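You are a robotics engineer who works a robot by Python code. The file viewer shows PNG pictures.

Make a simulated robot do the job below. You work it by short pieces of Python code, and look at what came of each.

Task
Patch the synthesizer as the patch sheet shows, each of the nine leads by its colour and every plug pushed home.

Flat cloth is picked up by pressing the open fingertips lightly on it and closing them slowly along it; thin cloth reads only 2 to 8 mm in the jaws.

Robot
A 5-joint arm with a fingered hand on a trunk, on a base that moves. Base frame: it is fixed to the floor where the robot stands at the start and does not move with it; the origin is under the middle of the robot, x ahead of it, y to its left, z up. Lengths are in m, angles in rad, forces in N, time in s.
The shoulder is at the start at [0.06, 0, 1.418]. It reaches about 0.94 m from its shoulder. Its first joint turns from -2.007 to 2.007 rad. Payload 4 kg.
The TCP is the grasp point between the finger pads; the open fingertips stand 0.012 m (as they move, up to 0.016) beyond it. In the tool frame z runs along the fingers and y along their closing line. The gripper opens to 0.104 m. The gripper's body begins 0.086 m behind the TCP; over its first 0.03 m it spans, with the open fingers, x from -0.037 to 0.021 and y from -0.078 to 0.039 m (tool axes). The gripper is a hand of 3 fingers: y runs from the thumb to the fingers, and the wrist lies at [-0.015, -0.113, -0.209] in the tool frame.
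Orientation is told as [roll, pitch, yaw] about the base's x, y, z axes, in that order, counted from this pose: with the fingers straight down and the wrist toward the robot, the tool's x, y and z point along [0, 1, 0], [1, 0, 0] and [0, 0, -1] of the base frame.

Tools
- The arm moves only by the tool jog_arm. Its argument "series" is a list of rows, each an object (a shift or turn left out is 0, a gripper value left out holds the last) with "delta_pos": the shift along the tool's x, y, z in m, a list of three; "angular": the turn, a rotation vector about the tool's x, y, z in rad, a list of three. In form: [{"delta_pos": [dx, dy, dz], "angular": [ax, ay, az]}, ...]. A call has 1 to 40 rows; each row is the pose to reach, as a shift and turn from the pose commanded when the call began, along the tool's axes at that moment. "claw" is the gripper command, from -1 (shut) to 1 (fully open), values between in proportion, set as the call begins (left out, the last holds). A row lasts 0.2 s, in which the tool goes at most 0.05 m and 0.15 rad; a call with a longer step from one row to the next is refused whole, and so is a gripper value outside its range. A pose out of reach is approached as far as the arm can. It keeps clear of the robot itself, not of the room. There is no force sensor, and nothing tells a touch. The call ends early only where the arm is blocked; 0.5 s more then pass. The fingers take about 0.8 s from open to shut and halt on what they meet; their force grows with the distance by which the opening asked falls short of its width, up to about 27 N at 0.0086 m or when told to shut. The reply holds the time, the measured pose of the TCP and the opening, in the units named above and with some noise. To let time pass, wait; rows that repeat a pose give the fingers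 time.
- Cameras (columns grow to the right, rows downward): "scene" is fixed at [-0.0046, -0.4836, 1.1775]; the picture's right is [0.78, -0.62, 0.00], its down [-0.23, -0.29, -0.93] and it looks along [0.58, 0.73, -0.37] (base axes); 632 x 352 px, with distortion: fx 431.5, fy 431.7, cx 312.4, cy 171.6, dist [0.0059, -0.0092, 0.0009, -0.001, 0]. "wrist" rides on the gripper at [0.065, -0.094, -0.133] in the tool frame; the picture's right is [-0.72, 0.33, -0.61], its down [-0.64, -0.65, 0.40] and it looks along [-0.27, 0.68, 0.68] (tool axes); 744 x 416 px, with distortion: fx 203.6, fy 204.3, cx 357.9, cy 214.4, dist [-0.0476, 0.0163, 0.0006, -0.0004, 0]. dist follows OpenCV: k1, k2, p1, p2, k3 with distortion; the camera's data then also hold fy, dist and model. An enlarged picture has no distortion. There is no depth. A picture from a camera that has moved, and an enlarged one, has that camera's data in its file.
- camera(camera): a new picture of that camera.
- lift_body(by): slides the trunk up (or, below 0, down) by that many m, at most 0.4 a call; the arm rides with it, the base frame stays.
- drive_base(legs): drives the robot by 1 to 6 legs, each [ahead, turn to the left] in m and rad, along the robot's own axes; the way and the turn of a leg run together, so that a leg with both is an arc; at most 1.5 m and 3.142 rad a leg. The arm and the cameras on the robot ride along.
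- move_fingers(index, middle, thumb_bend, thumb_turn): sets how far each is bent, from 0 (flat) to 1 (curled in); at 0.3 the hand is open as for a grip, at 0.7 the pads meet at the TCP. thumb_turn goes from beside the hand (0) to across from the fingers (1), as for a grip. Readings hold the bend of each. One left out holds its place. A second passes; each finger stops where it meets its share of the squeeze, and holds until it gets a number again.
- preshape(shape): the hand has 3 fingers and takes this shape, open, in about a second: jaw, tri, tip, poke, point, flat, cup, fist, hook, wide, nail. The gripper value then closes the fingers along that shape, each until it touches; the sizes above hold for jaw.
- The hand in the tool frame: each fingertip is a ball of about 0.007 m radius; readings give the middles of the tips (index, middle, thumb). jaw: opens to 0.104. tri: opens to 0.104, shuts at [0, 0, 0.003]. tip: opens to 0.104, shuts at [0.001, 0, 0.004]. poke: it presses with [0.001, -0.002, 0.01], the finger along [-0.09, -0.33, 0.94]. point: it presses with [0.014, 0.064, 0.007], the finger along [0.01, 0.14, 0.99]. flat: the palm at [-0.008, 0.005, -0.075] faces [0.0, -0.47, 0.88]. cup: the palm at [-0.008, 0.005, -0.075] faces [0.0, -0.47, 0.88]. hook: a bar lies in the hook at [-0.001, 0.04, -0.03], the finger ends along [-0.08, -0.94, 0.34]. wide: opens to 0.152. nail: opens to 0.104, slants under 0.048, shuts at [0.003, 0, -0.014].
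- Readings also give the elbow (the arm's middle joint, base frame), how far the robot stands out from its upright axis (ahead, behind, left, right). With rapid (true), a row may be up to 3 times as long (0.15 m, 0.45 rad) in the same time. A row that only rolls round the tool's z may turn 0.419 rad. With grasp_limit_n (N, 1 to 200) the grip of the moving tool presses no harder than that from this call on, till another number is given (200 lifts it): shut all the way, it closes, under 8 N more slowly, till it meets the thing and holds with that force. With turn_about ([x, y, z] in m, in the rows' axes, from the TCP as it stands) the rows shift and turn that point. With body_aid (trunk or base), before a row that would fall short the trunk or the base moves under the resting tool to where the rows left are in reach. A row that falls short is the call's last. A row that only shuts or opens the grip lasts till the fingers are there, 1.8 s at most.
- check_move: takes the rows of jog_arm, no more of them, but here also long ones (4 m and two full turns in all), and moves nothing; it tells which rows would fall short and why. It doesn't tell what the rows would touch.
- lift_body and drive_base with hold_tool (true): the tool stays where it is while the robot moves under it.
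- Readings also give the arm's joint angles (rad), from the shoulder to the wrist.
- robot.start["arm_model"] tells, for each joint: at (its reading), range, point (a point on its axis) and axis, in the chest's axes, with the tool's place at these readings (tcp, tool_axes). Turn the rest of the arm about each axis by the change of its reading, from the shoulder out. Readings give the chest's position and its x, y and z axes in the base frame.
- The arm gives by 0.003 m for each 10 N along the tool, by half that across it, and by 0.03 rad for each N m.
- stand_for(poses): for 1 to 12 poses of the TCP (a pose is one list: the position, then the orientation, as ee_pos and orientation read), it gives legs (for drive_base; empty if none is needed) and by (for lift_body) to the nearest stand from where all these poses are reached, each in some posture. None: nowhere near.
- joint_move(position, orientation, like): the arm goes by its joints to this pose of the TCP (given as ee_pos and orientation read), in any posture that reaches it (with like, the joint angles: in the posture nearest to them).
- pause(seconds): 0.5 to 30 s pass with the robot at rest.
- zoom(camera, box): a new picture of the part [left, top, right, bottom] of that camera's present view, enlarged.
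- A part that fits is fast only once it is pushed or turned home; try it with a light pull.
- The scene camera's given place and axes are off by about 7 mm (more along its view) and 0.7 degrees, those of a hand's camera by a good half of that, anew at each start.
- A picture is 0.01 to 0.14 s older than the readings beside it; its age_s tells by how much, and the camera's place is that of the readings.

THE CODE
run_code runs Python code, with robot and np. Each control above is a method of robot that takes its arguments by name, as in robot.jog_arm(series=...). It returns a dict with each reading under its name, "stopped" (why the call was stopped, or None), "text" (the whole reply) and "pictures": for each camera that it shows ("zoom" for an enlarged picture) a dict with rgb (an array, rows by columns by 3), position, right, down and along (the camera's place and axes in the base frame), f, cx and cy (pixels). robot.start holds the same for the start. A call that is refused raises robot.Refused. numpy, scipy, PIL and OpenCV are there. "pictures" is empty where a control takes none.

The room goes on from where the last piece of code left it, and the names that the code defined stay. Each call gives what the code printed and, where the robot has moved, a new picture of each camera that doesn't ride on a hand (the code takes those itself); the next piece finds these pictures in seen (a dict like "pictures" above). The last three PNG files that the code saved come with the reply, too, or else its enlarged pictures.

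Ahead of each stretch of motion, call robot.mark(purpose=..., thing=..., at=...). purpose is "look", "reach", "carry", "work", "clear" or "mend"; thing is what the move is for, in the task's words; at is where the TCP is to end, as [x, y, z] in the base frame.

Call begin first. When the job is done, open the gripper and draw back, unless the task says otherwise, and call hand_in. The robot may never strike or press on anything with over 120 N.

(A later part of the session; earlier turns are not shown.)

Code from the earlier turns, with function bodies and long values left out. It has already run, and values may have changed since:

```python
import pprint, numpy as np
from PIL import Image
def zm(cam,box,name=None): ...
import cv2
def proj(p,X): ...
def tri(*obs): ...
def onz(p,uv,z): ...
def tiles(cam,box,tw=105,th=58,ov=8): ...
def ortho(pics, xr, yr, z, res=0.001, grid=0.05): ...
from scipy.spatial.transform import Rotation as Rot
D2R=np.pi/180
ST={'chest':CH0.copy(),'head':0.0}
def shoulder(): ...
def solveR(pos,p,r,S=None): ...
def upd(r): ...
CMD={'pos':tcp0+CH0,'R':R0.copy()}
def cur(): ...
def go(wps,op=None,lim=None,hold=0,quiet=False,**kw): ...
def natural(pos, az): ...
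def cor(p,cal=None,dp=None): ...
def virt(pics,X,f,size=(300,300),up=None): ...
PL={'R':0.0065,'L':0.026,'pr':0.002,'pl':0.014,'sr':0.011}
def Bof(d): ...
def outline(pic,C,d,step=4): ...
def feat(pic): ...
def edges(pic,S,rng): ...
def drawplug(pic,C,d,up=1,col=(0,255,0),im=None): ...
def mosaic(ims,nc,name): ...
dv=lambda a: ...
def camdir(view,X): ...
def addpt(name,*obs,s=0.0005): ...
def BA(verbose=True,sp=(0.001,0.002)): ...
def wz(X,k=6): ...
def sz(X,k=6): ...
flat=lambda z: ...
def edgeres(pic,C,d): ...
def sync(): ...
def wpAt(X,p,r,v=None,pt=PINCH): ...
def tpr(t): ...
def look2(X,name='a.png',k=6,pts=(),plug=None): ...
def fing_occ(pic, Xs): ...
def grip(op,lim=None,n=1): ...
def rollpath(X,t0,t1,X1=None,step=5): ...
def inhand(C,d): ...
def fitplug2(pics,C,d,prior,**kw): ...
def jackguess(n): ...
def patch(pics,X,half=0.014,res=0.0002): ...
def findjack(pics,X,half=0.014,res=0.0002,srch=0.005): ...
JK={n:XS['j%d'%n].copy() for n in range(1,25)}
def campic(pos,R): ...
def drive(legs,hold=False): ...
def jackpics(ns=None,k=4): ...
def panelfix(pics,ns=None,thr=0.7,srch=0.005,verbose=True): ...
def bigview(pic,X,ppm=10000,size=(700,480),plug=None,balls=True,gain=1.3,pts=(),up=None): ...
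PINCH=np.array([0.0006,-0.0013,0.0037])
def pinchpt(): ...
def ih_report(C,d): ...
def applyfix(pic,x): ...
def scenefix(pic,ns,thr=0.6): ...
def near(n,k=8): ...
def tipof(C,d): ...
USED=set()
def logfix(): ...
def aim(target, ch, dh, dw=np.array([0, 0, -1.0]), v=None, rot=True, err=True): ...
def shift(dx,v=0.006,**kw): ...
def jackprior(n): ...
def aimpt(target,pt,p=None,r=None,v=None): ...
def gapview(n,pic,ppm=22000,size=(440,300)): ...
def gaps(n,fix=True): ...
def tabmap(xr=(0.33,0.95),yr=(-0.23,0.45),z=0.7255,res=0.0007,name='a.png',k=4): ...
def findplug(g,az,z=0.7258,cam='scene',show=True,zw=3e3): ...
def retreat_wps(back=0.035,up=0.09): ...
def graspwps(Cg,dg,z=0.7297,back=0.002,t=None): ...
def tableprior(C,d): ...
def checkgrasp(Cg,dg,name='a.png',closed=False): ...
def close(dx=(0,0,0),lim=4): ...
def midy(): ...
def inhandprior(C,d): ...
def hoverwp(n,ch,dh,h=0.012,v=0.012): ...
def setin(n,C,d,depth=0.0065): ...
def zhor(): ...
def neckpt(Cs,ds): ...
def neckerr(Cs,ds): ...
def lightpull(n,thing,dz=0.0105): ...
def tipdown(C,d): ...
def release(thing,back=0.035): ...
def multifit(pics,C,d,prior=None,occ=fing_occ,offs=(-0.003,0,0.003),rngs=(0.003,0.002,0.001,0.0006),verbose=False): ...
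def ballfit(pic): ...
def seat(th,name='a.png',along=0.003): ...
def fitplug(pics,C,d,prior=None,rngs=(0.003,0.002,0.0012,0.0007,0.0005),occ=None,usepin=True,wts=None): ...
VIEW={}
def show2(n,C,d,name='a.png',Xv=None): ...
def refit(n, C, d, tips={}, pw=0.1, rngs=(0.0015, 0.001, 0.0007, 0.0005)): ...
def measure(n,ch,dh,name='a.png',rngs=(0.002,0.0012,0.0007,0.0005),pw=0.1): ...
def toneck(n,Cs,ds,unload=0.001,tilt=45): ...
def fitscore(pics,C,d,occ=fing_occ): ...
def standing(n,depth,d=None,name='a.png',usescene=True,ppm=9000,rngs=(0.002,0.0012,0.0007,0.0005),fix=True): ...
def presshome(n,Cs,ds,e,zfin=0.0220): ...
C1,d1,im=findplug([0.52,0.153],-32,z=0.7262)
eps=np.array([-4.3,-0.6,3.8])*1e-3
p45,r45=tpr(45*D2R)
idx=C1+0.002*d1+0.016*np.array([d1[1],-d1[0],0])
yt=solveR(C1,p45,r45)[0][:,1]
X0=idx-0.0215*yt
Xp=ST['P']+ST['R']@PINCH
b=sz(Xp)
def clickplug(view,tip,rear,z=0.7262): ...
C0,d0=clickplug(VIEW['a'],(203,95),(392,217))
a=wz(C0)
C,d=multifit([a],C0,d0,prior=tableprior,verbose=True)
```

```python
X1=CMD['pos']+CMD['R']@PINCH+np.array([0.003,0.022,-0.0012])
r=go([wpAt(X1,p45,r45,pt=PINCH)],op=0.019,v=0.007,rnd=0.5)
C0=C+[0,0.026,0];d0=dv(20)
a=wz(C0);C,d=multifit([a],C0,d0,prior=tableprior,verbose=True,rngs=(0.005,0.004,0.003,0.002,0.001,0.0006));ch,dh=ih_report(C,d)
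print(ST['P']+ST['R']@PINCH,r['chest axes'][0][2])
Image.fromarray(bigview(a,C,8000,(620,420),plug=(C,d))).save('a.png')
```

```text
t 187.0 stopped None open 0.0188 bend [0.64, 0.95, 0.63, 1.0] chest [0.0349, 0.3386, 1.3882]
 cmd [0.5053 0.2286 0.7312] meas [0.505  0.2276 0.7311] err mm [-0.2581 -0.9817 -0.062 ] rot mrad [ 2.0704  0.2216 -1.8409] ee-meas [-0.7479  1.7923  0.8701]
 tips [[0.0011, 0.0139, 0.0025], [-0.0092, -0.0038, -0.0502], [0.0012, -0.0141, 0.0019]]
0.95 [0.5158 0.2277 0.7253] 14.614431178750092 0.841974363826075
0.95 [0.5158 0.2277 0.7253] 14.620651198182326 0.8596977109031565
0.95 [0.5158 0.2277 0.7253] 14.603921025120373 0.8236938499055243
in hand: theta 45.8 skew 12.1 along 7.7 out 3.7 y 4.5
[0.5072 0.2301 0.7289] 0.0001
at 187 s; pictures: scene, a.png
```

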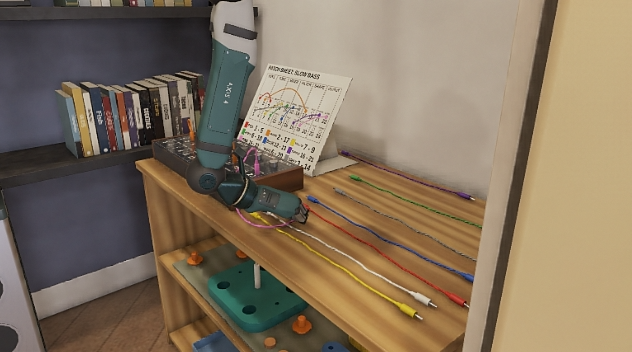

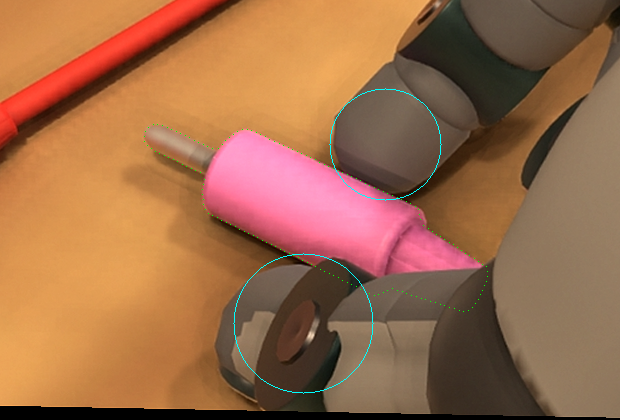

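```python
yt=CMD['R'][:,1]
robot.mark(purpose='reach',thing='pink lead, second plug',at=[float(x) for x in CMD['pos']+0.005*d])
r=shift(0.0055*d*[1,1,0]+0.002*yt+[0,0,-0.0006],v=0.005,ease=False,quiet=True)
r=close([0,0,0],lim=5)
C,d,ch,dh=seat(45*D2R,along=0.003)
print(r['chest axes'][0][2])
```

```text
t 189.9 stopped None open 0.0025 bend [0.67, 0.97, 0.68, 1.0] chest [0.0359, 0.3381, 1.3894]
 cmd [0.5115 0.2282 0.7306] meas [0.5108 0.2264 0.7312] err mm [-0.717  -1.7423  0.648 ] rot mrad [ 3.0869  1.5739 -5.5982] ee-meas [-0.7119  2.4517 -0.2399]
 tips [[0.0005, 0.0089, 0.005], [-0.0088, -0.0029, -0.053], [0.0028, -0.0114, 0.0042]]
in hand: theta 43.9 skew 0.2 along 0.1 out 0.5 y 0.0
0.0002
at 190 s; pictures: scene, a.png
```

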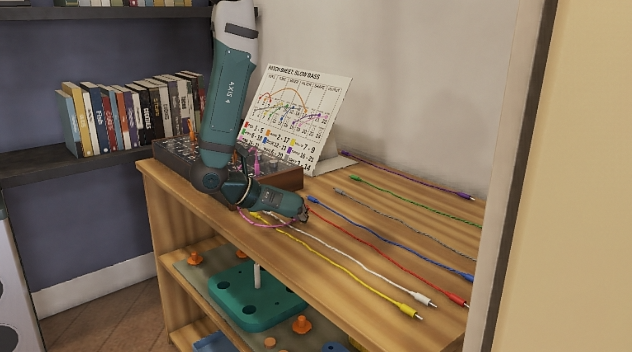

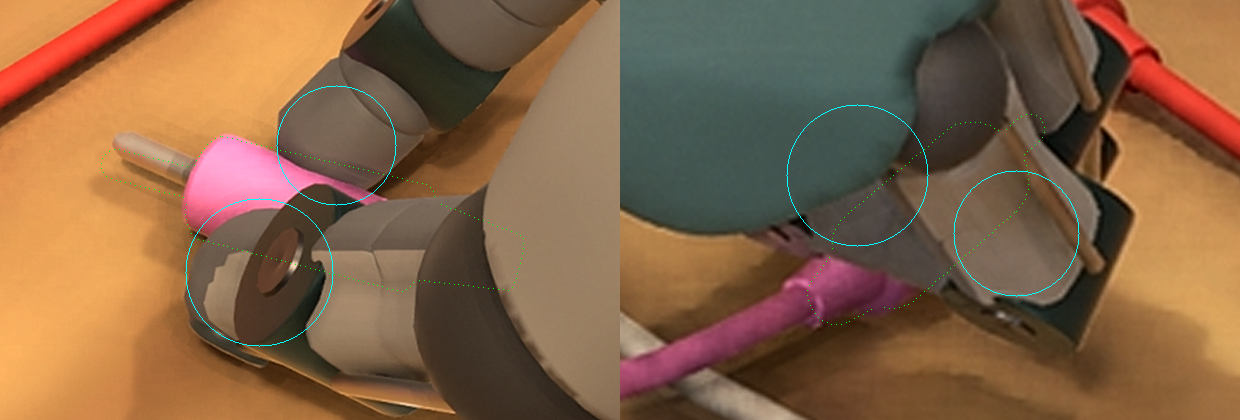

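```python
def seat(th,name='a.png',along=0.003,skews=(0,8,-8),ws=0.1):
    Xt=ST['P']+ST['R']@PINCH;o=ST['R']@np.array([-np.cos(th),0,np.sin(th)])*np.sign(th)
    a=wz(Xt);b=sz(Xt);cands=[]
    for sk in skews:
        d0=ST['R']@np.array([np.sin(th),np.tan(sk*D2R),np.cos(th)]);d0/=np.linalg.norm(d0)
        C,d=multifit([a],Xt+along*d0+0.003*o,d0,prior=lambda C,d:np.array(inhandprior(C,d))*[1,ws]);cands.append((fitscore([a],C,d),C,d))
    s,C,d=max(cands,key=lambda t:t[0]);print('score %.2f'%s);ch,dh=ih_report(C,d)
    mosaic([bigview(p,Xt,9000,(620,420),plug=(C,d)) for p in (a,b)],2,name);return C,d,ch,dh
C,d,ch,dh=seat(45*D2R,name='b.png',along=0.003)
hv=hoverwp(19,ch,dh)
robot.mark(purpose='carry',thing='pink plug to jack 19',at=[float(x) for x in hv[0]])
P_,p_,r_=cur()
r=go([(P_+[0,0,0.008],p_,r_,0.005),(P_+[0.0,-0.005,0.035],p_,r_)],op=0,lim=7,v=0.015,rnd=0.5)
C,d,ch,dh=seat(45*D2R,along=0.003)
```

```text
score 0.94
in hand: theta 45.0 skew 10.0 along 1.3 out 3.0 y 0.0
t 191.4 stopped None open 0.0034 bend [0.67, 0.98, 0.68, 1.0] chest [0.0352, 0.3376, 1.3878]
 cmd [0.5115 0.2232 0.7656] meas [0.5104 0.2226 0.7654] err mm [-1.1175 -0.5417 -0.2046] rot mrad [-0.534   4.9611 -1.0708] ee-meas [0.8885 0.3512 0.5127]
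 tips [[0.0005, 0.0089, 0.005], [-0.0087, -0.0043, -0.055], [-0.0003, -0.0124, 0.0038]]
score 0.91
in hand: theta 46.8 skew 3.3 along -0.1 out 2.5 y -0.4
at 191 s; pictures: scene, b.png, a.png
```

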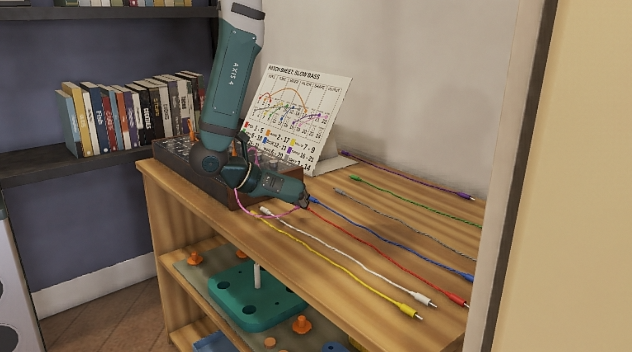

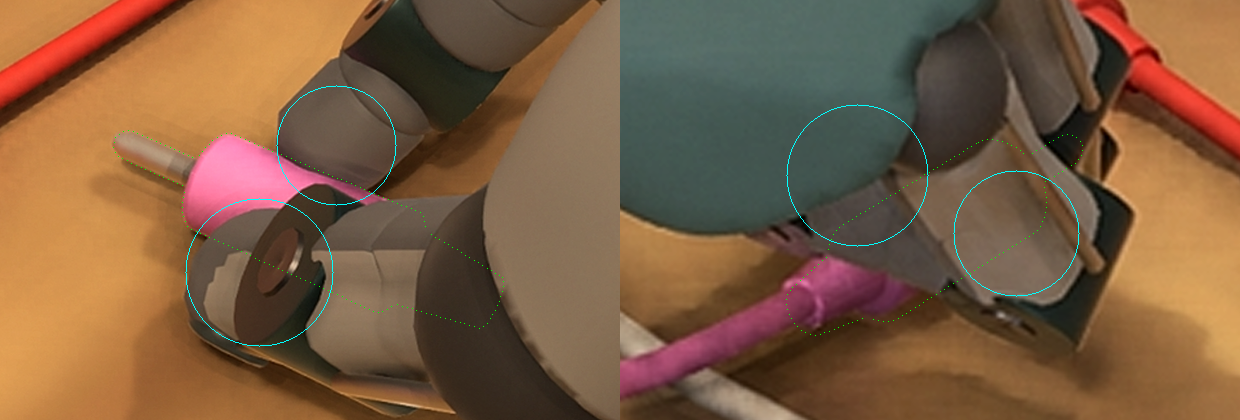

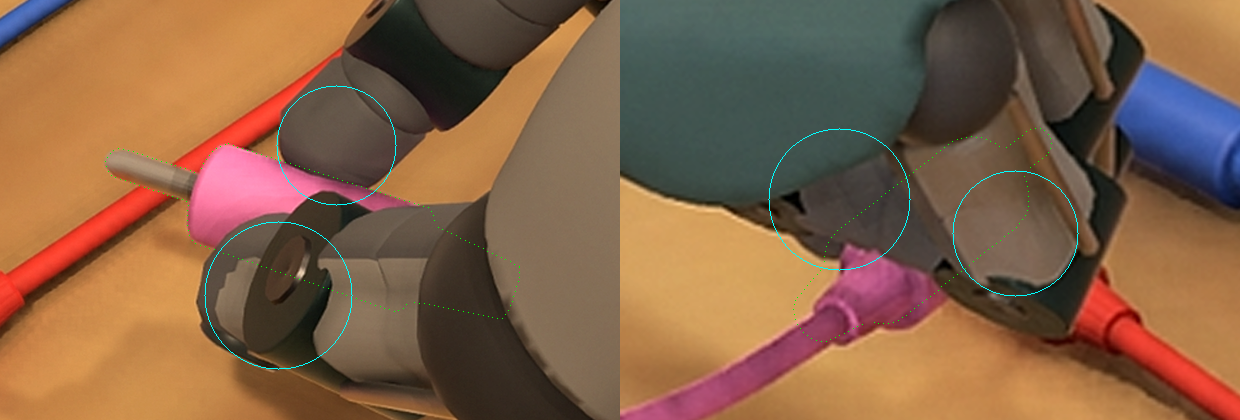

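```python
dh0=np.array([dh[0],0,dh[2]]);dh0/=np.linalg.norm(dh0);dh0=Rot.from_euler('y',3*D2R).apply(dh0)
hv=hoverwp(19,ch,dh0)
wps=[wpAt([0.50,0.235,0.87],*tpr(25*D2R),pt=PINCH),wpAt([0.47,0.33,0.94],*tpr(-15*D2R),pt=PINCH),wpAt([0.445,0.46,0.92],*tpr(-42*D2R),pt=PINCH),(hv[0]+[-0.002,0,0.03],hv[1],hv[2],0.025),hv]
r=go(wps,v=0.033,w=0.11,rnd=0.9)
C,d,ch,dh=measure(19,ch,dh0,rngs=(0.003,0.002,0.0012,0.0007,0.0005))
z=zm('scene',[170,100,330,230],'b.png')
```

```text
t 198.6 stopped None open 0.0052 bend [0.67, 0.98, 0.67, 1.0] chest [0.0352, 0.3378, 1.3878]
 cmd [0.4453 0.5142 0.822 ] meas [0.4475 0.5144 0.8217] err mm [ 2.1677  0.2566 -0.3074] rot mrad [4.4796 1.5601 0.9896] ee-meas [-0.7011  0.6592 -0.6833]
 tips [[0.0014, 0.0089, 0.0035], [-0.0077, -0.0035, -0.0539], [0.0006, -0.0114, 0.0035]]
panelfix [19, 20, 16, 18, 14, 15, 23, 13, 21, 24, 12, 10] mm/mrad [ 1.1986 -1.5022 -0.6432 -3.5196 -0.565  -1.7284] rms 0.03377611925586913
cands [(1.8, [4.5, 1.1, 11.8]), (1.8, [4.5, 1.1, 11.8]), (1.8, [4.5, 1.1, 11.8]), (1.3, [0.8, -0.1, 12.2]), (1.3, [0.7, -0.1, 12.2])]
tip-jack mm [ 4.5237  1.1439 11.8129] d [ 0.0839  0.0086 -0.9964] score 0.91 0.89 true-cmd [ 3.3663 -1.2456 -0.9506]
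in hand: theta 45.2 skew 1.6 along 0.4 out 3.0 y -0.4
at 199 s; pictures: scene, a.png, b.png
```

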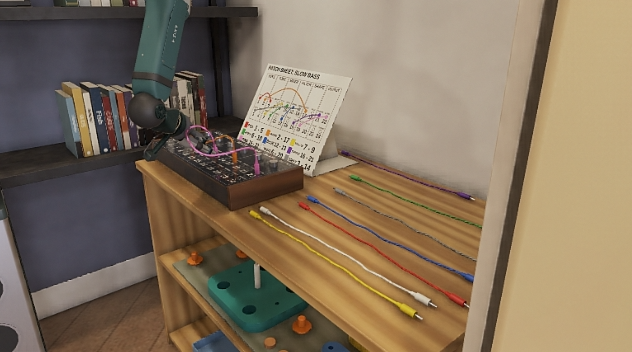

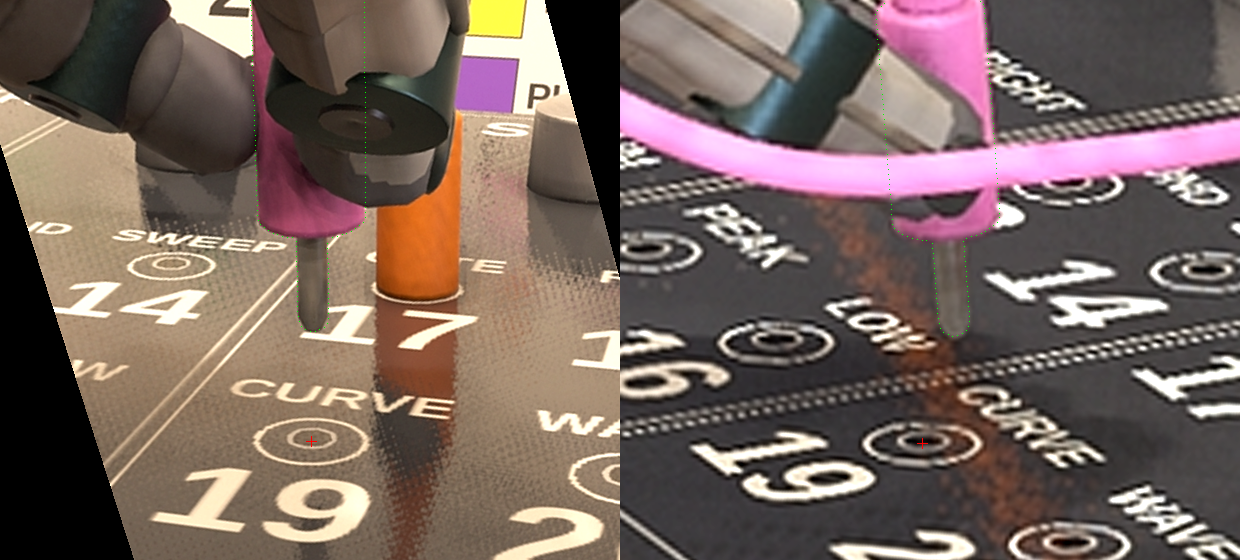

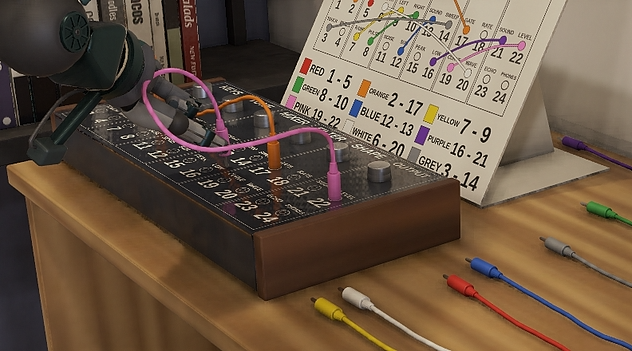

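```python
r=go([aim(JK[19]+[0,0,0.0025],ch,dh)],v=0.006,w=0.06,quiet=True)
C,d,ch,dh=measure(19,ch,dh)
```

```text
panelfix [19, 20, 16, 18, 15, 23, 13, 21, 24, 12, 10] mm/mrad [ 2.9825 -0.7339 -1.4545 -1.4001  1.1053 -0.538 ] rms 0.035461794547136924
cands [(1.76, [-0.3, 0.2, 2.6]), (1.76, [-0.3, 0.2, 2.6]), (1.76, [-0.3, 0.2, 2.6]), (1.76, [-0.3, 0.2, 2.6]), (1.53, [1.5, 0.7, 2.4])]
tip-jack mm [-0.323   0.1789  2.6254] d [ 0.0061  0.005  -1.    ] score 0.92 0.85 true-cmd [ 2.8697 -1.0739 -0.8155]
in hand: theta 45.0 skew 1.8 along 0.4 out 3.0 y -0.5
at 199 s; pictures: scene, a.png
```

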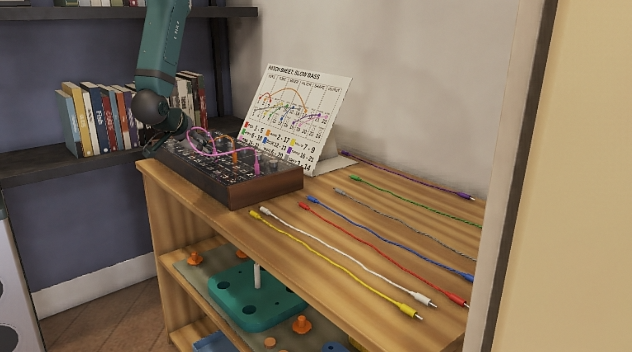

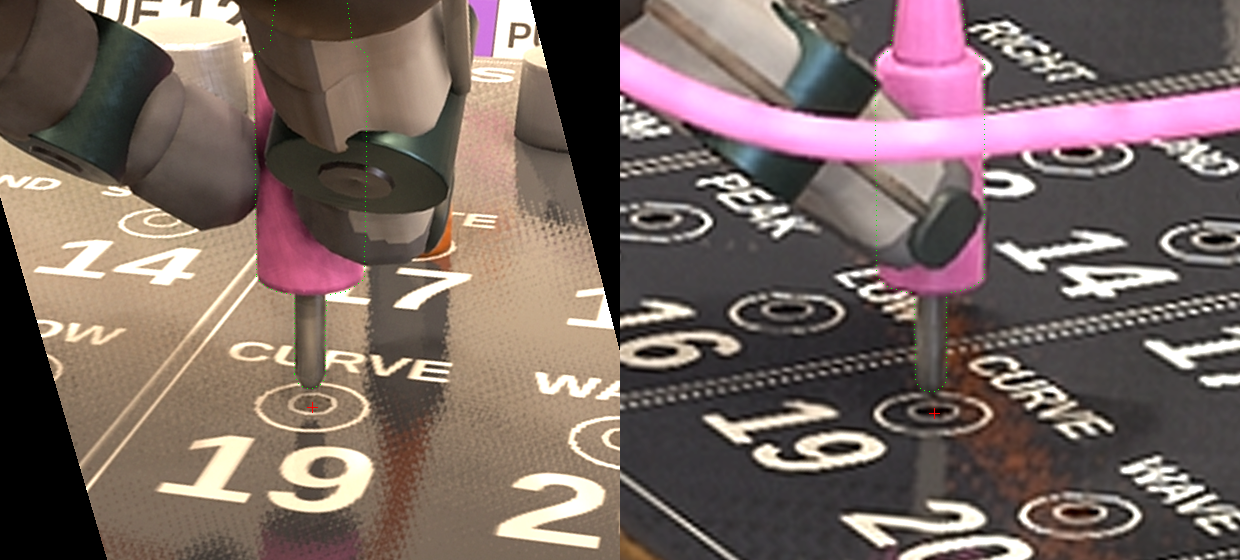

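```python
def set_and_neck(n,thing,C,d,ch,dh,depth=0.0056):
    robot.mark(purpose='work',thing='%s pushed into jack %d'%(thing,n),at=[float(x) for x in CMD['pos']+JK[n]-tipof(C,d)+[0,0,-0.0135]])
    r=setin(n,C,d,depth)
    ch1=ch-dh*0.001
    C,d,ch1,dh1=measure(n,ch1,dh,name='b.png');e=(tipof(C,d)-JK[n])*1e3
    if e[2]>-2.7 or np.hypot(e[0],e[1])>1.6: print('NOT IN');return None,None,None
    r=toneck(n,C,d)
    Cs,ds=standing(n,0.0038);e=neckerr(Cs,ds);return Cs,ds,e
Cs,ds,e=set_and_neck(19,'pink plug',C,d,ch,dh)
```

```text
t 200.7 stopped None open 0.0043 bend [0.67, 0.98, 0.67, 1.0] chest [0.0349, 0.3377, 1.3879]
 cmd [0.4437 0.5132 0.8049] meas [0.4446 0.5128 0.8058] err mm [ 0.9659 -0.3882  0.8598] rot mrad [ 3.6621 -3.5522 -0.1982] ee-meas [-0.5473  1.6541 -0.48  ]
 tips [[0.0014, 0.0089, 0.0035], [-0.0077, -0.0035, -0.0539], [-0.0003, -0.0119, 0.0027]]
panelfix [20, 16, 18, 15, 23, 13, 21, 24, 12, 10] mm/mrad [ 2.2903 -0.6771 -0.6518 -0.5724  1.457  -0.9832] rms 0.03536751689888959
cands [(1.68, [0.1, -0.0, -3.6]), (1.67, [0.1, -0.0, -3.6]), (1.67, [0.1, -0.0, -3.7]), (1.67, [0.1, -0.0, -3.6]), (1.36, [5.0, 1.5, -4.4])]
tip-jack mm [ 0.1297 -0.006  -3.6486] d [-0.0263  0.0088 -0.9996] score 0.89 0.78 true-cmd [ 3.2562 -1.0653  0.208 ]
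in hand: theta 46.9 skew 1.5 along -0.6 out 3.6 y -0.4
panelfix [20, 16, 18, 14, 15, 23, 13, 21, 24, 12, 10] mm/mrad [ 1.8087 -2.9116 -0.7354 -2.4393  0.7769 -2.4227] rms 0.03333717223358943
cands [(1.86, [0.037, 0.029]), (1.86, [0.037, 0.029]), (1.86, [0.037, 0.029]), (1.86, [0.037, 0.029]), (1.86, [0.037, 0.029]), (1.86, [0.037, 0.029]), (1.85, [0.036, 0.029])]
gap mm 9.8 lean [ 0.0375  0.0294 -0.9989] C-jack [-0.8706 -0.803  22.477 ]
neck err: fwd -2.0 side -1.3 up 0.3
at 203 s; pictures: scene, b.png, a.png
```

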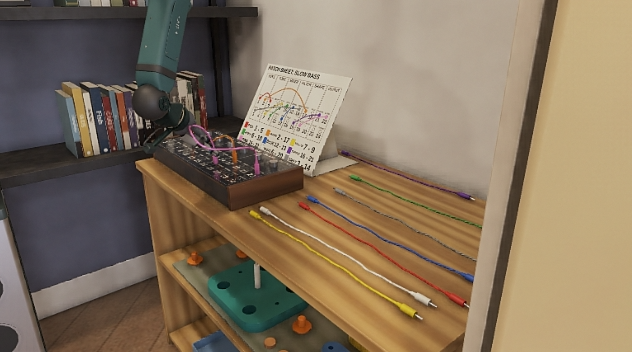

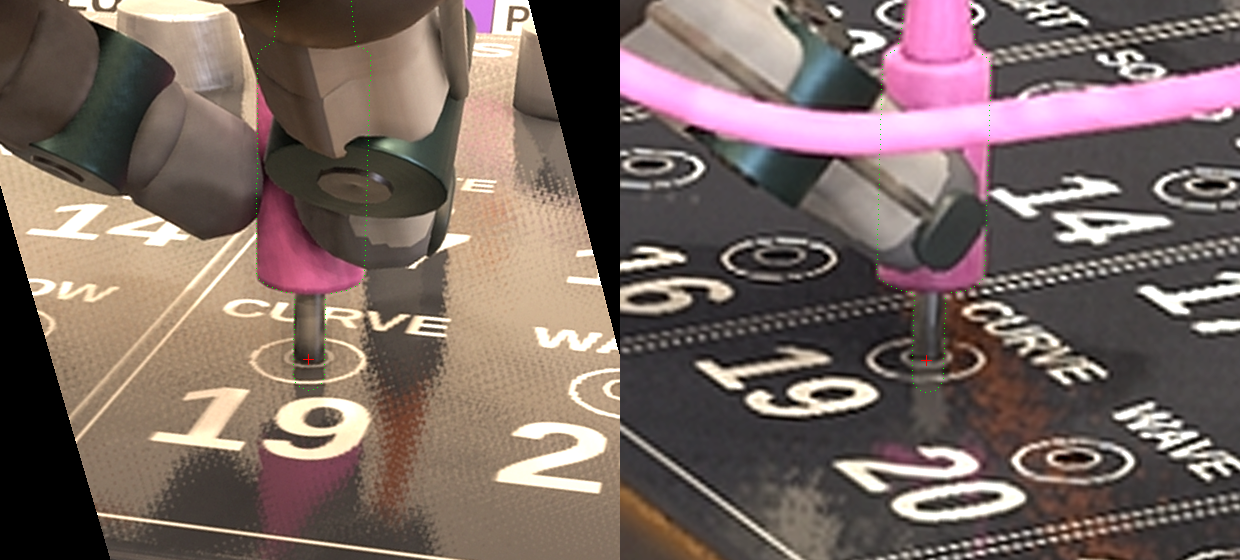

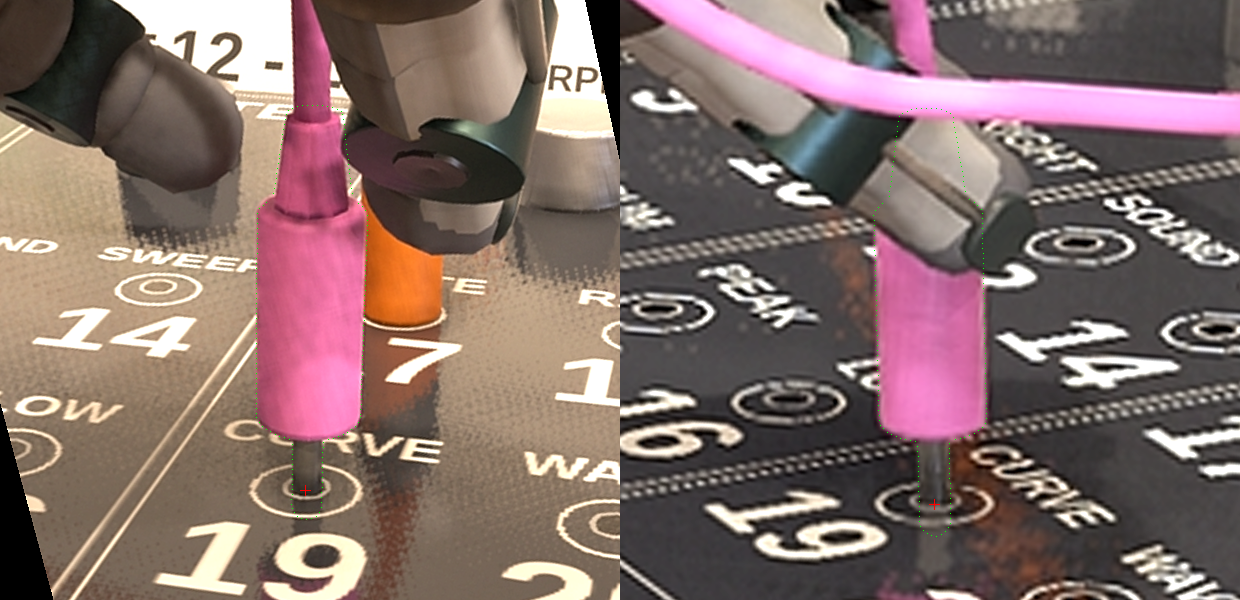

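```python
def presshome(n,Cs,ds,e,zfin=0.0218):
    Xn=ST['P']+ST['R']@PINCH+e;ST['e0']=ST['P']-CMD['pos'];zh=zhor()
    if np.linalg.norm(e)>0.0007: go([(CMD['pos']+e,)+cur()[1:]],v=0.006,ease=False,quiet=True)
    r=robot.jog_arm(series=[{'delta_pos':[0,0,0]}],claw=-1,grasp_limit_n=10);upd(r);print('neck pinch',r['fingertips'])
    ft=np.array(r['fingertips'])
    if ft[0,1]-ft[2,1]<0.0145: print('MISSED NECK');return None
    lat=JK[n]-(Cs-ds*0.0187);lat[2]=0;rad=(JK[n]-shoulder())*[1,1,0];rad/=np.linalg.norm(rad)
    P_,p_,r_=cur();dz=JK[n][2]+zfin-Xn[2]
    r=go([(P_+lat+[0,0,-0.0015],p_,r_),(P_+lat-0.0005*rad-0.0007*zh+[0,0,-0.008],p_,r_),(P_+lat-0.0005*rad-0.0007*zh+[0,0,dz],p_,r_)],v=0.0035,hold=1,quiet=True)
    print(r['stopped'],r['fingertips'])
    ims=gaps(n);ST['defl']=(ST['P']-CMD['pos']-ST['e0'])[2];ST['ph']=(ST['P']+ST['R']@PINCH-JK[n])[2];print('deflection %.1f pinch height %.1f'%(ST['defl']*1e3,ST['ph']*1e3))
    return ims
def press_and_pull(n,thing,Cs,ds,e,zfin=0.0218):
    ims=presshome(n,Cs,ds,e,zfin)
    if ims is None: return
    if ST['ph']<0.0289 and ST['defl']>0.0052:
        ims+=lightpull(n,'%s in jack %d'%(thing,n),dz=ST['defl']+0.004)
    mosaic(ims,2,'a.png')
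press_and_pull(19,'pink plug',Cs,ds,e)
```

```text
neck pinch [[0.0012, 0.0075, 0.0038], [-0.0092, -0.0035, -0.0488], [-0.0002, -0.0097, 0.0027]]
None [[0.0012, 0.0075, 0.0038], [-0.0087, -0.0016, -0.0581], [-0.0027, -0.0088, 0.0027]]
pinch-jack [ 0.8882  0.8092 28.3454] true-cmd [ 4.3641 -0.4677  5.3742] chest tilt 0.0007 0.0002
deflection 6.5 pinch height 28.3
pinch-jack [-0.609  -0.0705 31.7073] true-cmd [ 2.8986 -1.3225 -1.8043] chest tilt -0.0002 -0.0001
at 208 s; pictures: scene, a.png
```

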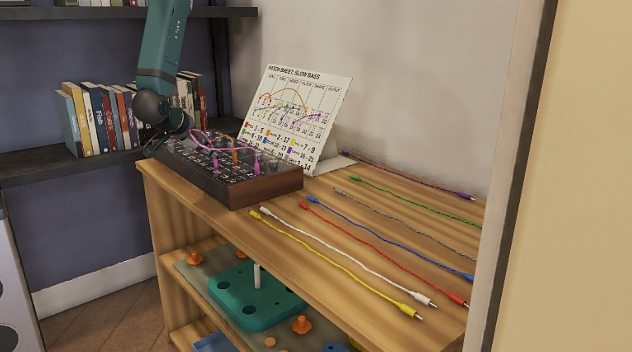

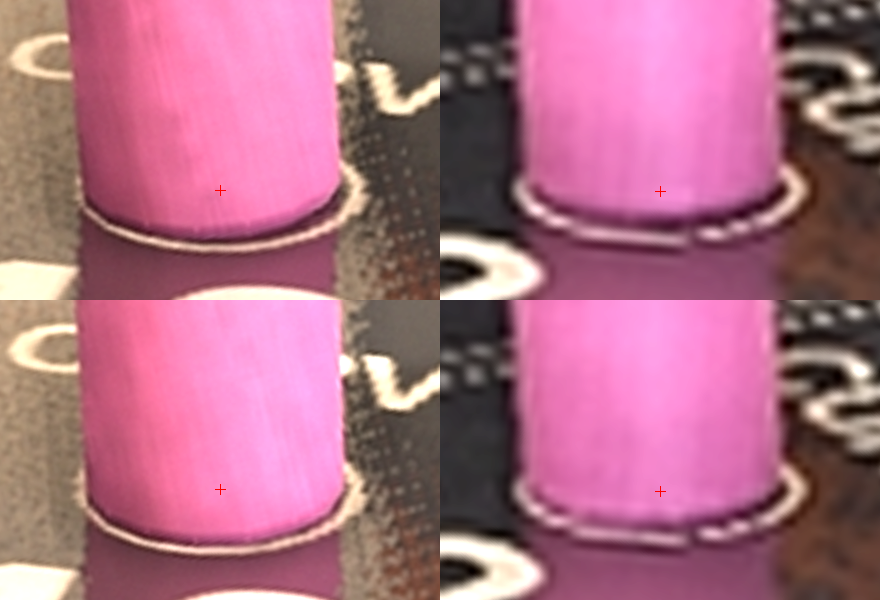

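```python
r=release('pink plug in jack 19')
r=go([wpAt([0.45,0.53,0.95],*tpr(-30*D2R),pt=PINCH)],v=0.04,w=0.12,rnd=0.6)
def panelmap(name='a.png',xr=(0.30,0.66),yr=(0.30,0.90),res=0.0005,z=0.7801,k=3):
    full=cor(robot.camera(camera='wrist')['pictures']['wrist'])
    T=[cor(p) for p in tiles('wrist',[0,0,560,416],tw=744//k,th=416//k)]
    Image.fromarray(ortho(T,xr,yr,z,res)).save(name)
panelmap()
z=zm('scene',[150,100,320,215],'b.png')
```

```text
t 210.1 stopped None open 0.0215 bend [0.61, 0.93, 0.62, 1.0] chest [0.0349, 0.3383, 1.388]
 cmd [0.4494 0.5317 0.9535] meas [0.4503 0.5319 0.9545] err mm [0.8939 0.1287 0.9543] rot mrad [5.1909 1.2018 0.727 ] ee-meas [-1.6613  0.4219 -1.2585]
 tips [[-0.0008, 0.0181, 0.0038], [-0.0093, -0.004, -0.0472], [0.0004, -0.0188, 0.0027]]
at 211 s; pictures: scene, a.png, b.png
```

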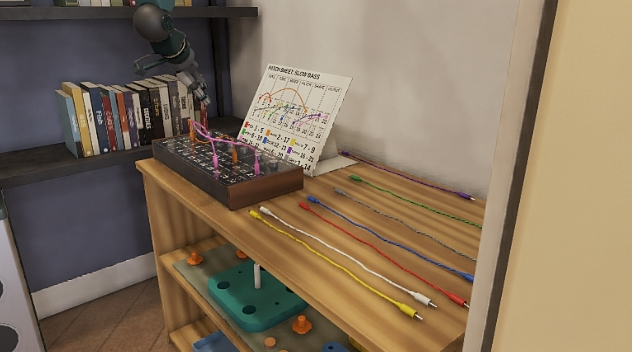

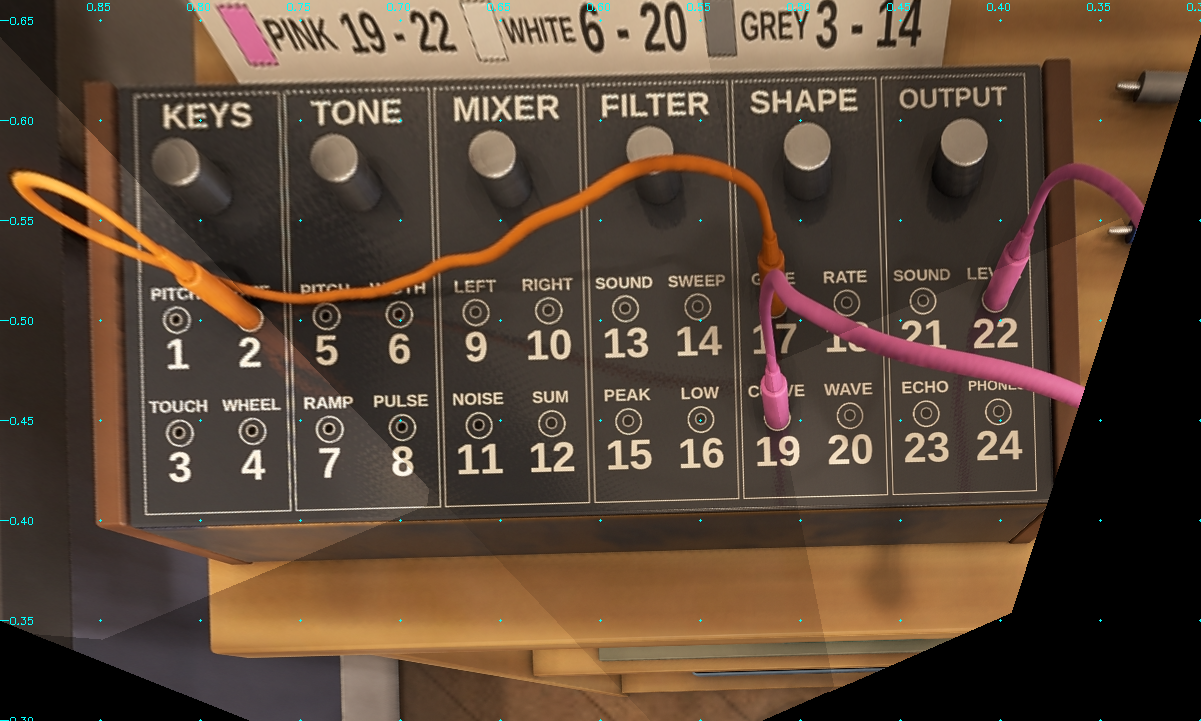

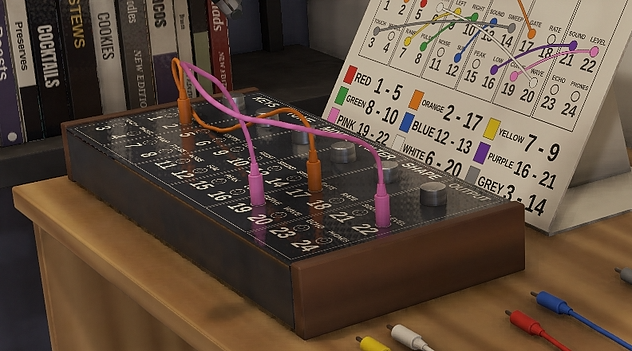

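```python
def hsvmask(rgb,col):
    h=cv2.cvtColor(rgb,cv2.COLOR_RGB2HSV).astype(int);H,S,V=h[...,0],h[...,1],h[...,2]
    return {'pink':(H>=150)&(H<=173)&(S>70)&(V>70),'orange':(H>=8)&(H<=16)&(S>200)&(V>110),'purple':(H>=130)&(H<=152)&(S>100)&(V>35),
     'blue':(H>=102)&(H<=120)&(S>120)&(V>50),'green':(H>=42)&(H<=72)&(S>110)&(V>45),'yellow':(H>=20)&(H<=30)&(S>170)&(V>110),'red':((H<=4)|(H>=176))&(S>170)&(V>80),
     'white':(S<70)&(V>150),'grey':(S<60)&(V>60)&(V<150)}[col]
def grab():
    return [cor(p) for p in tiles('wrist',[0,0,744,416],tw=372,th=208,ov=0)],[cor(zm('scene',b)) for b in ([120,70,330,187],[120,160,330,277])]
def inmask(pics,X,col,dil=1):
    hit=np.zeros(len(X),bool);seen_=np.zeros(len(X),bool)
    for p in pics:
        m=cv2.dilate(hsvmask(p['rgb'],col).astype(np.uint8),np.ones((2*dil+1,2*dil+1),np.uint8))
        dep=(X-p['position'])@p['along'];uv=np.round(proj(p,X)).astype(int);H,W=m.shape
        ok=(dep>0.02)&(uv[:,0]>=0)&(uv[:,0]<W)&(uv[:,1]>=0)&(uv[:,1]<H);hit[ok]|=m[uv[ok,1],uv[ok,0]]>0;seen_|=ok
    return hit,seen_
CRGB={'pink':(255,120,200),'orange':(255,130,0),'purple':(150,60,220),'blue':(50,100,255),'green':(40,200,60),'yellow':(240,220,0),'red':(255,30,30),'white':(255,255,255),'grey':(140,140,140)}
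CLOUD={}
def carve(cols,views,box=((0.30,0.66),(0.25,0.92),(0.783,1.02)),res=0.003):
    g=np.stack(np.meshgrid(*[np.arange(a,b,res) for a,b in box],indexing='ij'),-1).reshape(-1,3)
    for col in cols:
        X=g
        for pics in views: X=X[inmask(pics,X,col)[0]]
        CLOUD[col]=X
def plotclouds(name='a.png',extra=None):
    s=1500;top=np.full((int(0.40*s),int(0.70*s),3),30,np.uint8);side=np.full((int(0.26*s),int(0.70*s),3),45,np.uint8)
    tp=lambda X:(int((0.93-X[1])*s),int((0.68-X[0])*s));sd=lambda X:(int((0.93-X[1])*s),int((1.03-X[2])*s))
    for n,X in JK.items(): cv2.circle(top,tp(X),9,(255,255,255) if n not in USED else (90,90,90),1);cv2.putText(top,str(n),(tp(X)[0]-8,tp(X)[1]+24),0,0.4,(200,200,200));cv2.line(side,sd(X),sd(X+[0,0,0.003]),(255,255,255),1)
    for v in np.arange(0.3,0.68,0.05): cv2.putText(top,'%.2f'%v,(0,tp([v,0])[1]+4),0,0.4,(0,255,255))
    for v in np.arange(0.8,1.03,0.05): cv2.putText(side,'%.2f'%v,(0,sd([0,0,v])[1]+4),0,0.4,(0,255,255))
    for v in np.arange(0.25,0.93,0.05): cv2.putText(side,'%.2f'%v,(sd([0,v,0])[0]-14,12),0,0.4,(0,255,255))
    for col,X in list(CLOUD.items())+([('white',extra)] if extra is not None else []):
        for x in X: cv2.circle(top,tp(x),1,CRGB[col],-1);cv2.circle(side,sd(x),1,CRGB[col],-1)
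    Image.fromarray(np.vstack([top,side])).save(name)
V=grab();carve(['pink','orange'],V);plotclouds()
Image.fromarray(ST['wpic']['rgb']).save('b.png')
```

```text
at 211 s; pictures: a.png, b.png
```

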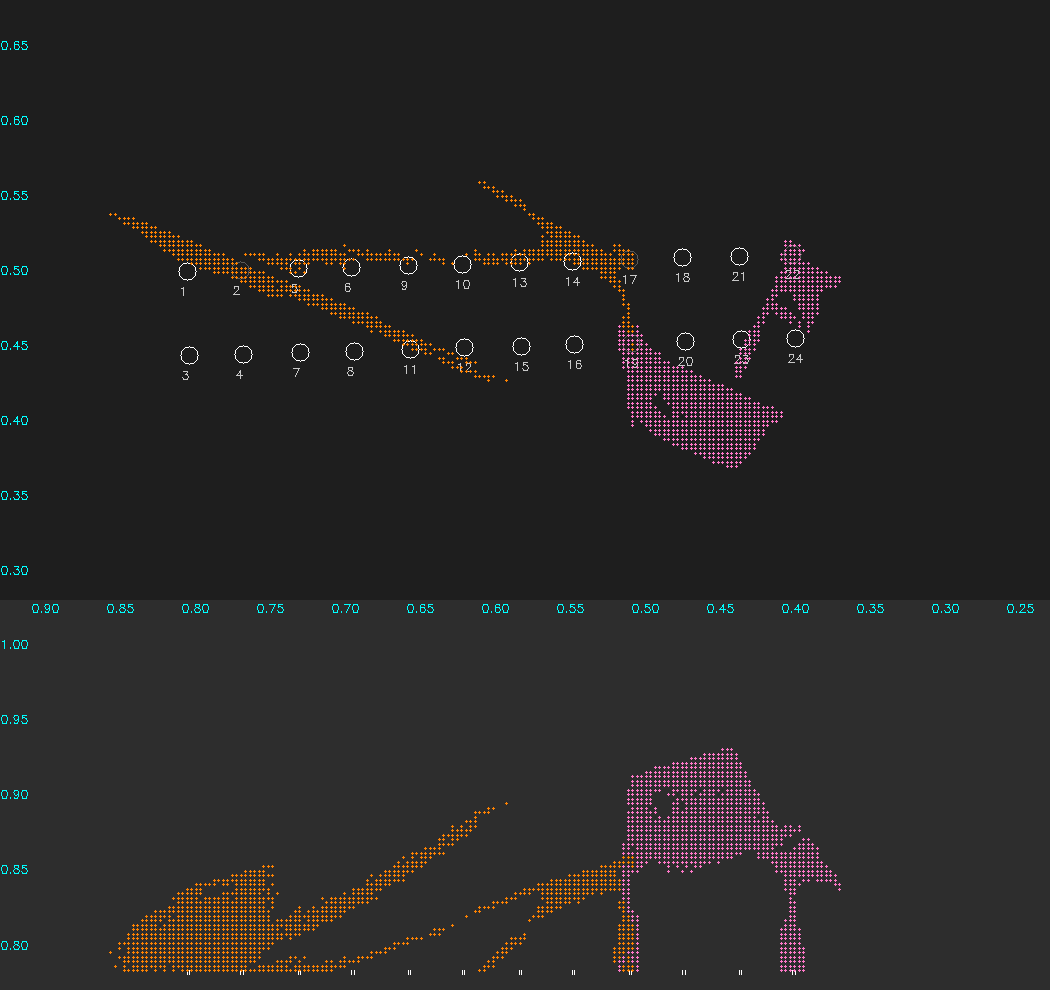

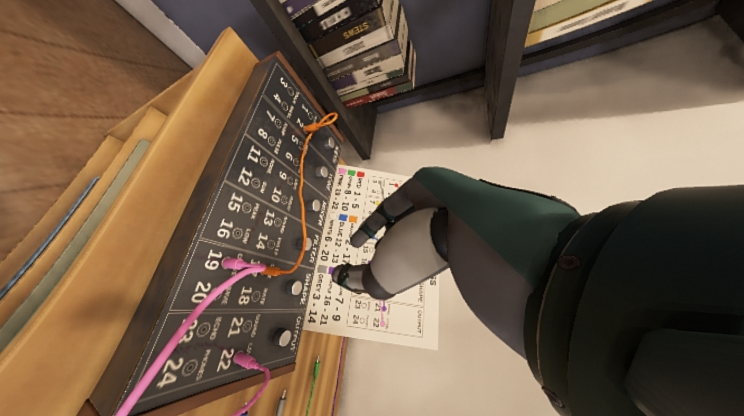

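```python
wq=cor(ST['wpic']);sq=cor(robot.camera(camera='scene')['pictures']['scene'])
print('upper board corner',tri((wq,(497,138)),(sq,(258,12))))
print('lower board corner',tri((wq,(366,160)),(sq,(240,122))))
print('sheet top left',tri((wq,(430,168)),(sq,(270,63))))
Cg,dg,im=findplug([0.5558,0.270],88,z=0.7258);Image.fromarray(im).save('a.png')
```

```text
upper board corner (array([0.919 , 1.0394, 1.1521]), [np.float64(0.003938832970080246), np.float64(0.00393883297008038)])
lower board corner (array([0.7311, 0.8783, 0.7839]), [np.float64(0.005289451860879203), np.float64(0.005289451860879732)])
sheet top left (array([0.9094, 0.9485, 0.957 ]), [np.float64(0.010211733689600965), np.float64(0.010211733689600625)])
plug [0.558  0.2718 0.7256] az 87.9 pitch -0.6 rel 96.0 D 0.468
at 211 s; pictures: a.png
```

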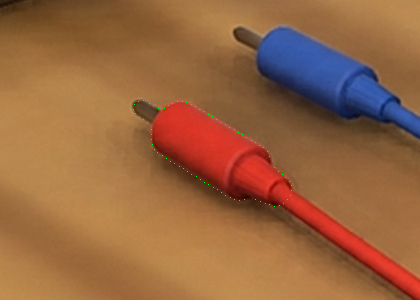

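```python
ET=np.array([0.001,-0.001,0])
def at_plug(thing,Cg,dg,via,z=0.7284,back=0.003,t=None,op=0.021,v=0.045):
    Xg,tn,wps=graspwps(Cg-ET,dg,z=z,back=back,t=t)
    robot.mark(purpose='reach',thing=thing,at=[float(x) for x in wps[-1][0]])
    r=go(via+wps,op=op,lim=4,v=v,w=0.13,rnd=0.8)
    Xp=ST['P']+ST['R']@PINCH;a=wz(Xp);b=sz(Xp)
    C,d=multifit([a],Cg+(ST['P']-CMD['pos'])-ET,dg,prior=lambda C,d:[(C[2]-Xp[2]+0.0028)*3e3,d[2]*30]);ch,dh=ih_report(C,d)
    print('score %.2f'%fitscore([a],C,d),'chest tilt',r['chest axes'][0][2],r['chest axes'][1][2],'pinch',Xp)
    mosaic([bigview(p,Xp,9000,(620,420),plug=(Cg,dg) if p is b else (C,d)) for p in (a,b)],2,'a.png')
    return tn,C,d
tn,C,d=at_plug('red lead, left plug',Cg,dg,[wpAt([0.53,0.42,0.95],*tpr(-15*D2R),pt=PINCH),wpAt([0.556,0.28,0.87],*tpr(0.0),pt=PINCH)],t=0.0)
```

```text
t 214.4 stopped None open 0.0211 bend [0.62, 0.93, 0.62, 1.0] chest [0.0348, 0.3381, 1.3881]
 cmd [0.5581 0.269  0.7321] meas [0.5588 0.269  0.732 ] err mm [ 0.7598  0.0429 -0.063 ] rot mrad [ 3.1908 -1.62   -0.215 ] ee-meas [-1.3217  0.5899  0.0629]
 tips [[-0.0001, 0.0174, 0.0034], [-0.0093, -0.004, -0.0472], [0.0003, -0.018, 0.0029]]
in hand: theta 89.0 skew -7.6 along 0.7 out 3.0 y 1.0
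score 0.94 chest tilt 0.0001 0.0 pinch [0.5577 0.2698 0.7283]
at 214 s; pictures: scene, a.png
```

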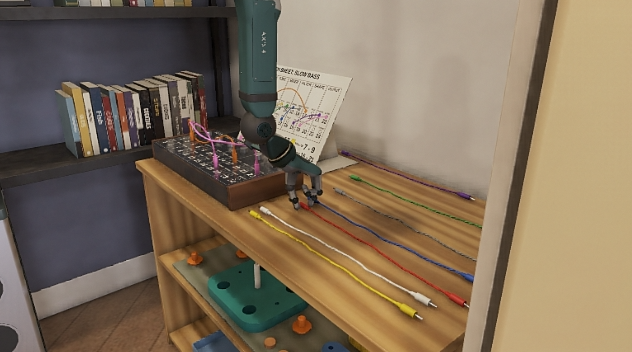

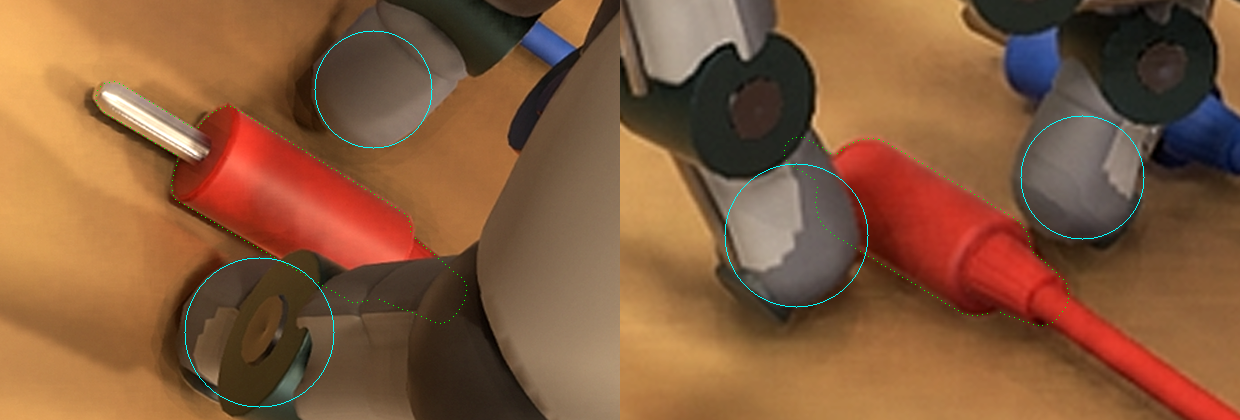

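```python
def pinch_pivot(thing,t0,t1,dz=0.0,lim=2,dX=(0,0,0)):
    r=close([0,0,dz],lim=lim)
    Xp=CMD['pos']+CMD['R']@PINCH
    if abs(t1-t0)>2*D2R:
        robot.mark(purpose='work',thing=thing+', turned in the pinch',at=[float(x) for x in Xp])
        r=go(rollpath(Xp,t0,t1,X1=Xp+np.array(dX)),w=0.125)
    print('chest tilt',r['chest axes'][0][2],r['chest axes'][1][2])
    return seat(np.sign(t1)*(np.pi/2-abs(t1)),along=0.002)
C,d,ch,dh=pinch_pivot('red plug',tn,50*D2R,dz=-0.0002)
```

```text
t 215.7 stopped None open 0.0062 bend [0.65, 0.94, 0.68, 1.0] chest [0.0348, 0.3382, 1.388]
 cmd [0.5581 0.269  0.7319] meas [0.5592 0.2692 0.7325] err mm [1.0982 0.2224 0.5959] rot mrad [ 2.6018 -3.2205 -0.0194] ee-meas [-1.2601  0.6104 -0.096 ]
 tips [[0.0011, 0.0108, 0.0046], [-0.0092, -0.0032, -0.0493], [-0.0006, -0.0125, 0.0038]]
t 218.4 stopped None open 0.0061 bend [0.65, 0.95, 0.68, 1.0] chest [0.0361, 0.3381, 1.3892]
 cmd [0.5548 0.267  0.7301] meas [0.5547 0.2669 0.7316] err mm [-0.0656 -0.1124  1.4866] rot mrad [ 1.2428 -0.5685 -1.5944] ee-meas [-1.2385  0.2985  0.0946]
 tips [[0.0011, 0.0108, 0.0046], [-0.0083, -0.0039, -0.0496], [0.0019, -0.0114, 0.0034]]
chest tilt 0.0003 -0.0001
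score 0.92
in hand: theta 41.3 skew -12.4 along 1.8 out 2.2 y 1.0
at 218 s; pictures: scene, a.png
```

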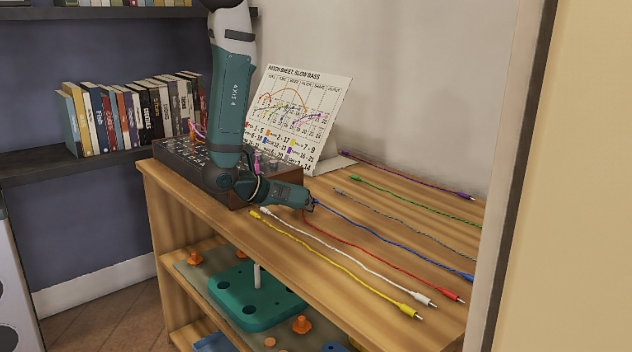

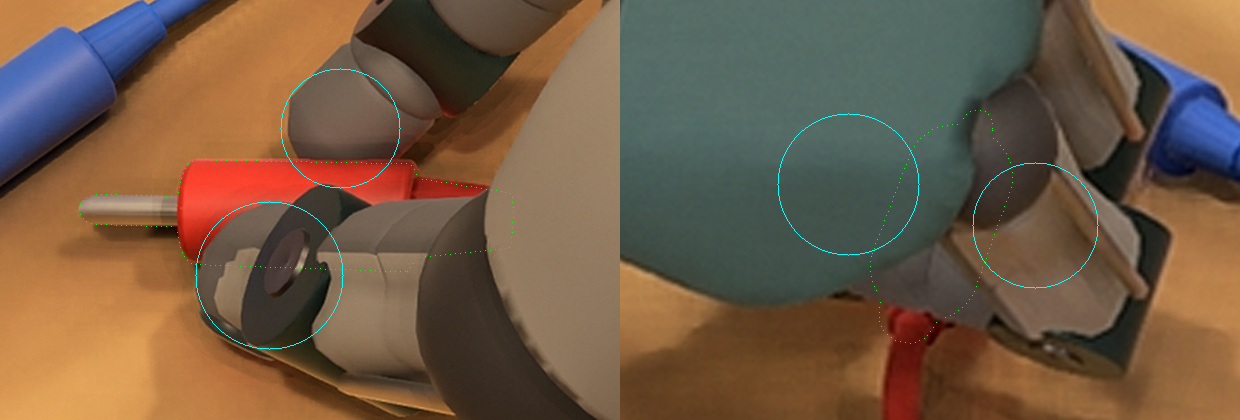

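```python
hv=hoverwp(1,ch,np.array([0.707,0,0.707]))
robot.mark(purpose='carry',thing='red plug to jack 1, its lead lifted over the synth',at=[float(x) for x in hv[0]])
P_,p_,r_=cur()
wps=[(P_+[0,0,0.008],p_,r_,0.005),wpAt([0.555,0.25,0.78],p_,r_,0.02,pt=PINCH),wpAt([0.57,0.22,0.92],*tpr(25*D2R),pt=PINCH),wpAt([0.59,0.22,1.08],*tpr(-15*D2R),pt=PINCH),wpAt([0.60,0.25,1.22],*tpr(-40*D2R),pt=PINCH)]
r=go(wps,op=0,lim=7,v=0.03,w=0.11,rnd=0.8)
def seatw(th,name='a.png',along=0.002,skews=(0,8,-8),ws=0.1):
    Xt=ST['P']+ST['R']@PINCH;a=wz(Xt);cands=[]
    for t in np.atleast_1d(th):
      o=ST['R']@np.array([-np.cos(t),0,np.sin(t)])*np.sign(t)
      for sk in skews:
        d0=ST['R']@np.array([np.sin(t),np.tan(sk*D2R),np.cos(t)]);d0/=np.linalg.norm(d0)
        C,d=multifit([a],Xt+along*d0+0.003*o,d0,prior=lambda C,d:np.array(inhandprior(C,d))*[1,ws],offs=(-0.002,0.002));cands.append((fitscore([a],C,d),C,d))
    s,C,d=max(cands,key=lambda t:t[0]);print('score %.2f'%s);ch,dh=ih_report(C,d)
    mosaic([bigview(a,Xt,9000,(620,416),plug=(C,d)),ST['wpic']['rgb']],2,name);return C,d,ch,dh
C,d,ch,dh=seatw(np.array([42,55])*D2R)
```

```text
t 224.2 stopped None open 0.0 bend [0.7, 1.0, 0.7, 1.0] chest [0.0366, 0.3381, 1.3891]
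 cmd [0.6    0.2523 1.2232] meas [0.6002 0.2524 1.2213] err mm [ 0.144   0.0381 -1.9643] rot mrad [ 2.0319 -4.3388 -0.3681] ee-meas [-0.3841  0.5445  1.3444]
 tips [[0.0015, 0.0058, 0.005], [-0.0088, -0.0022, -0.0601], [-0.0007, -0.005, 0.0034]]
score 0.08
in hand: theta 76.2 skew 0.1 along -0.3 out 9.4 y 1.7
at 224 s; pictures: scene, a.png
```

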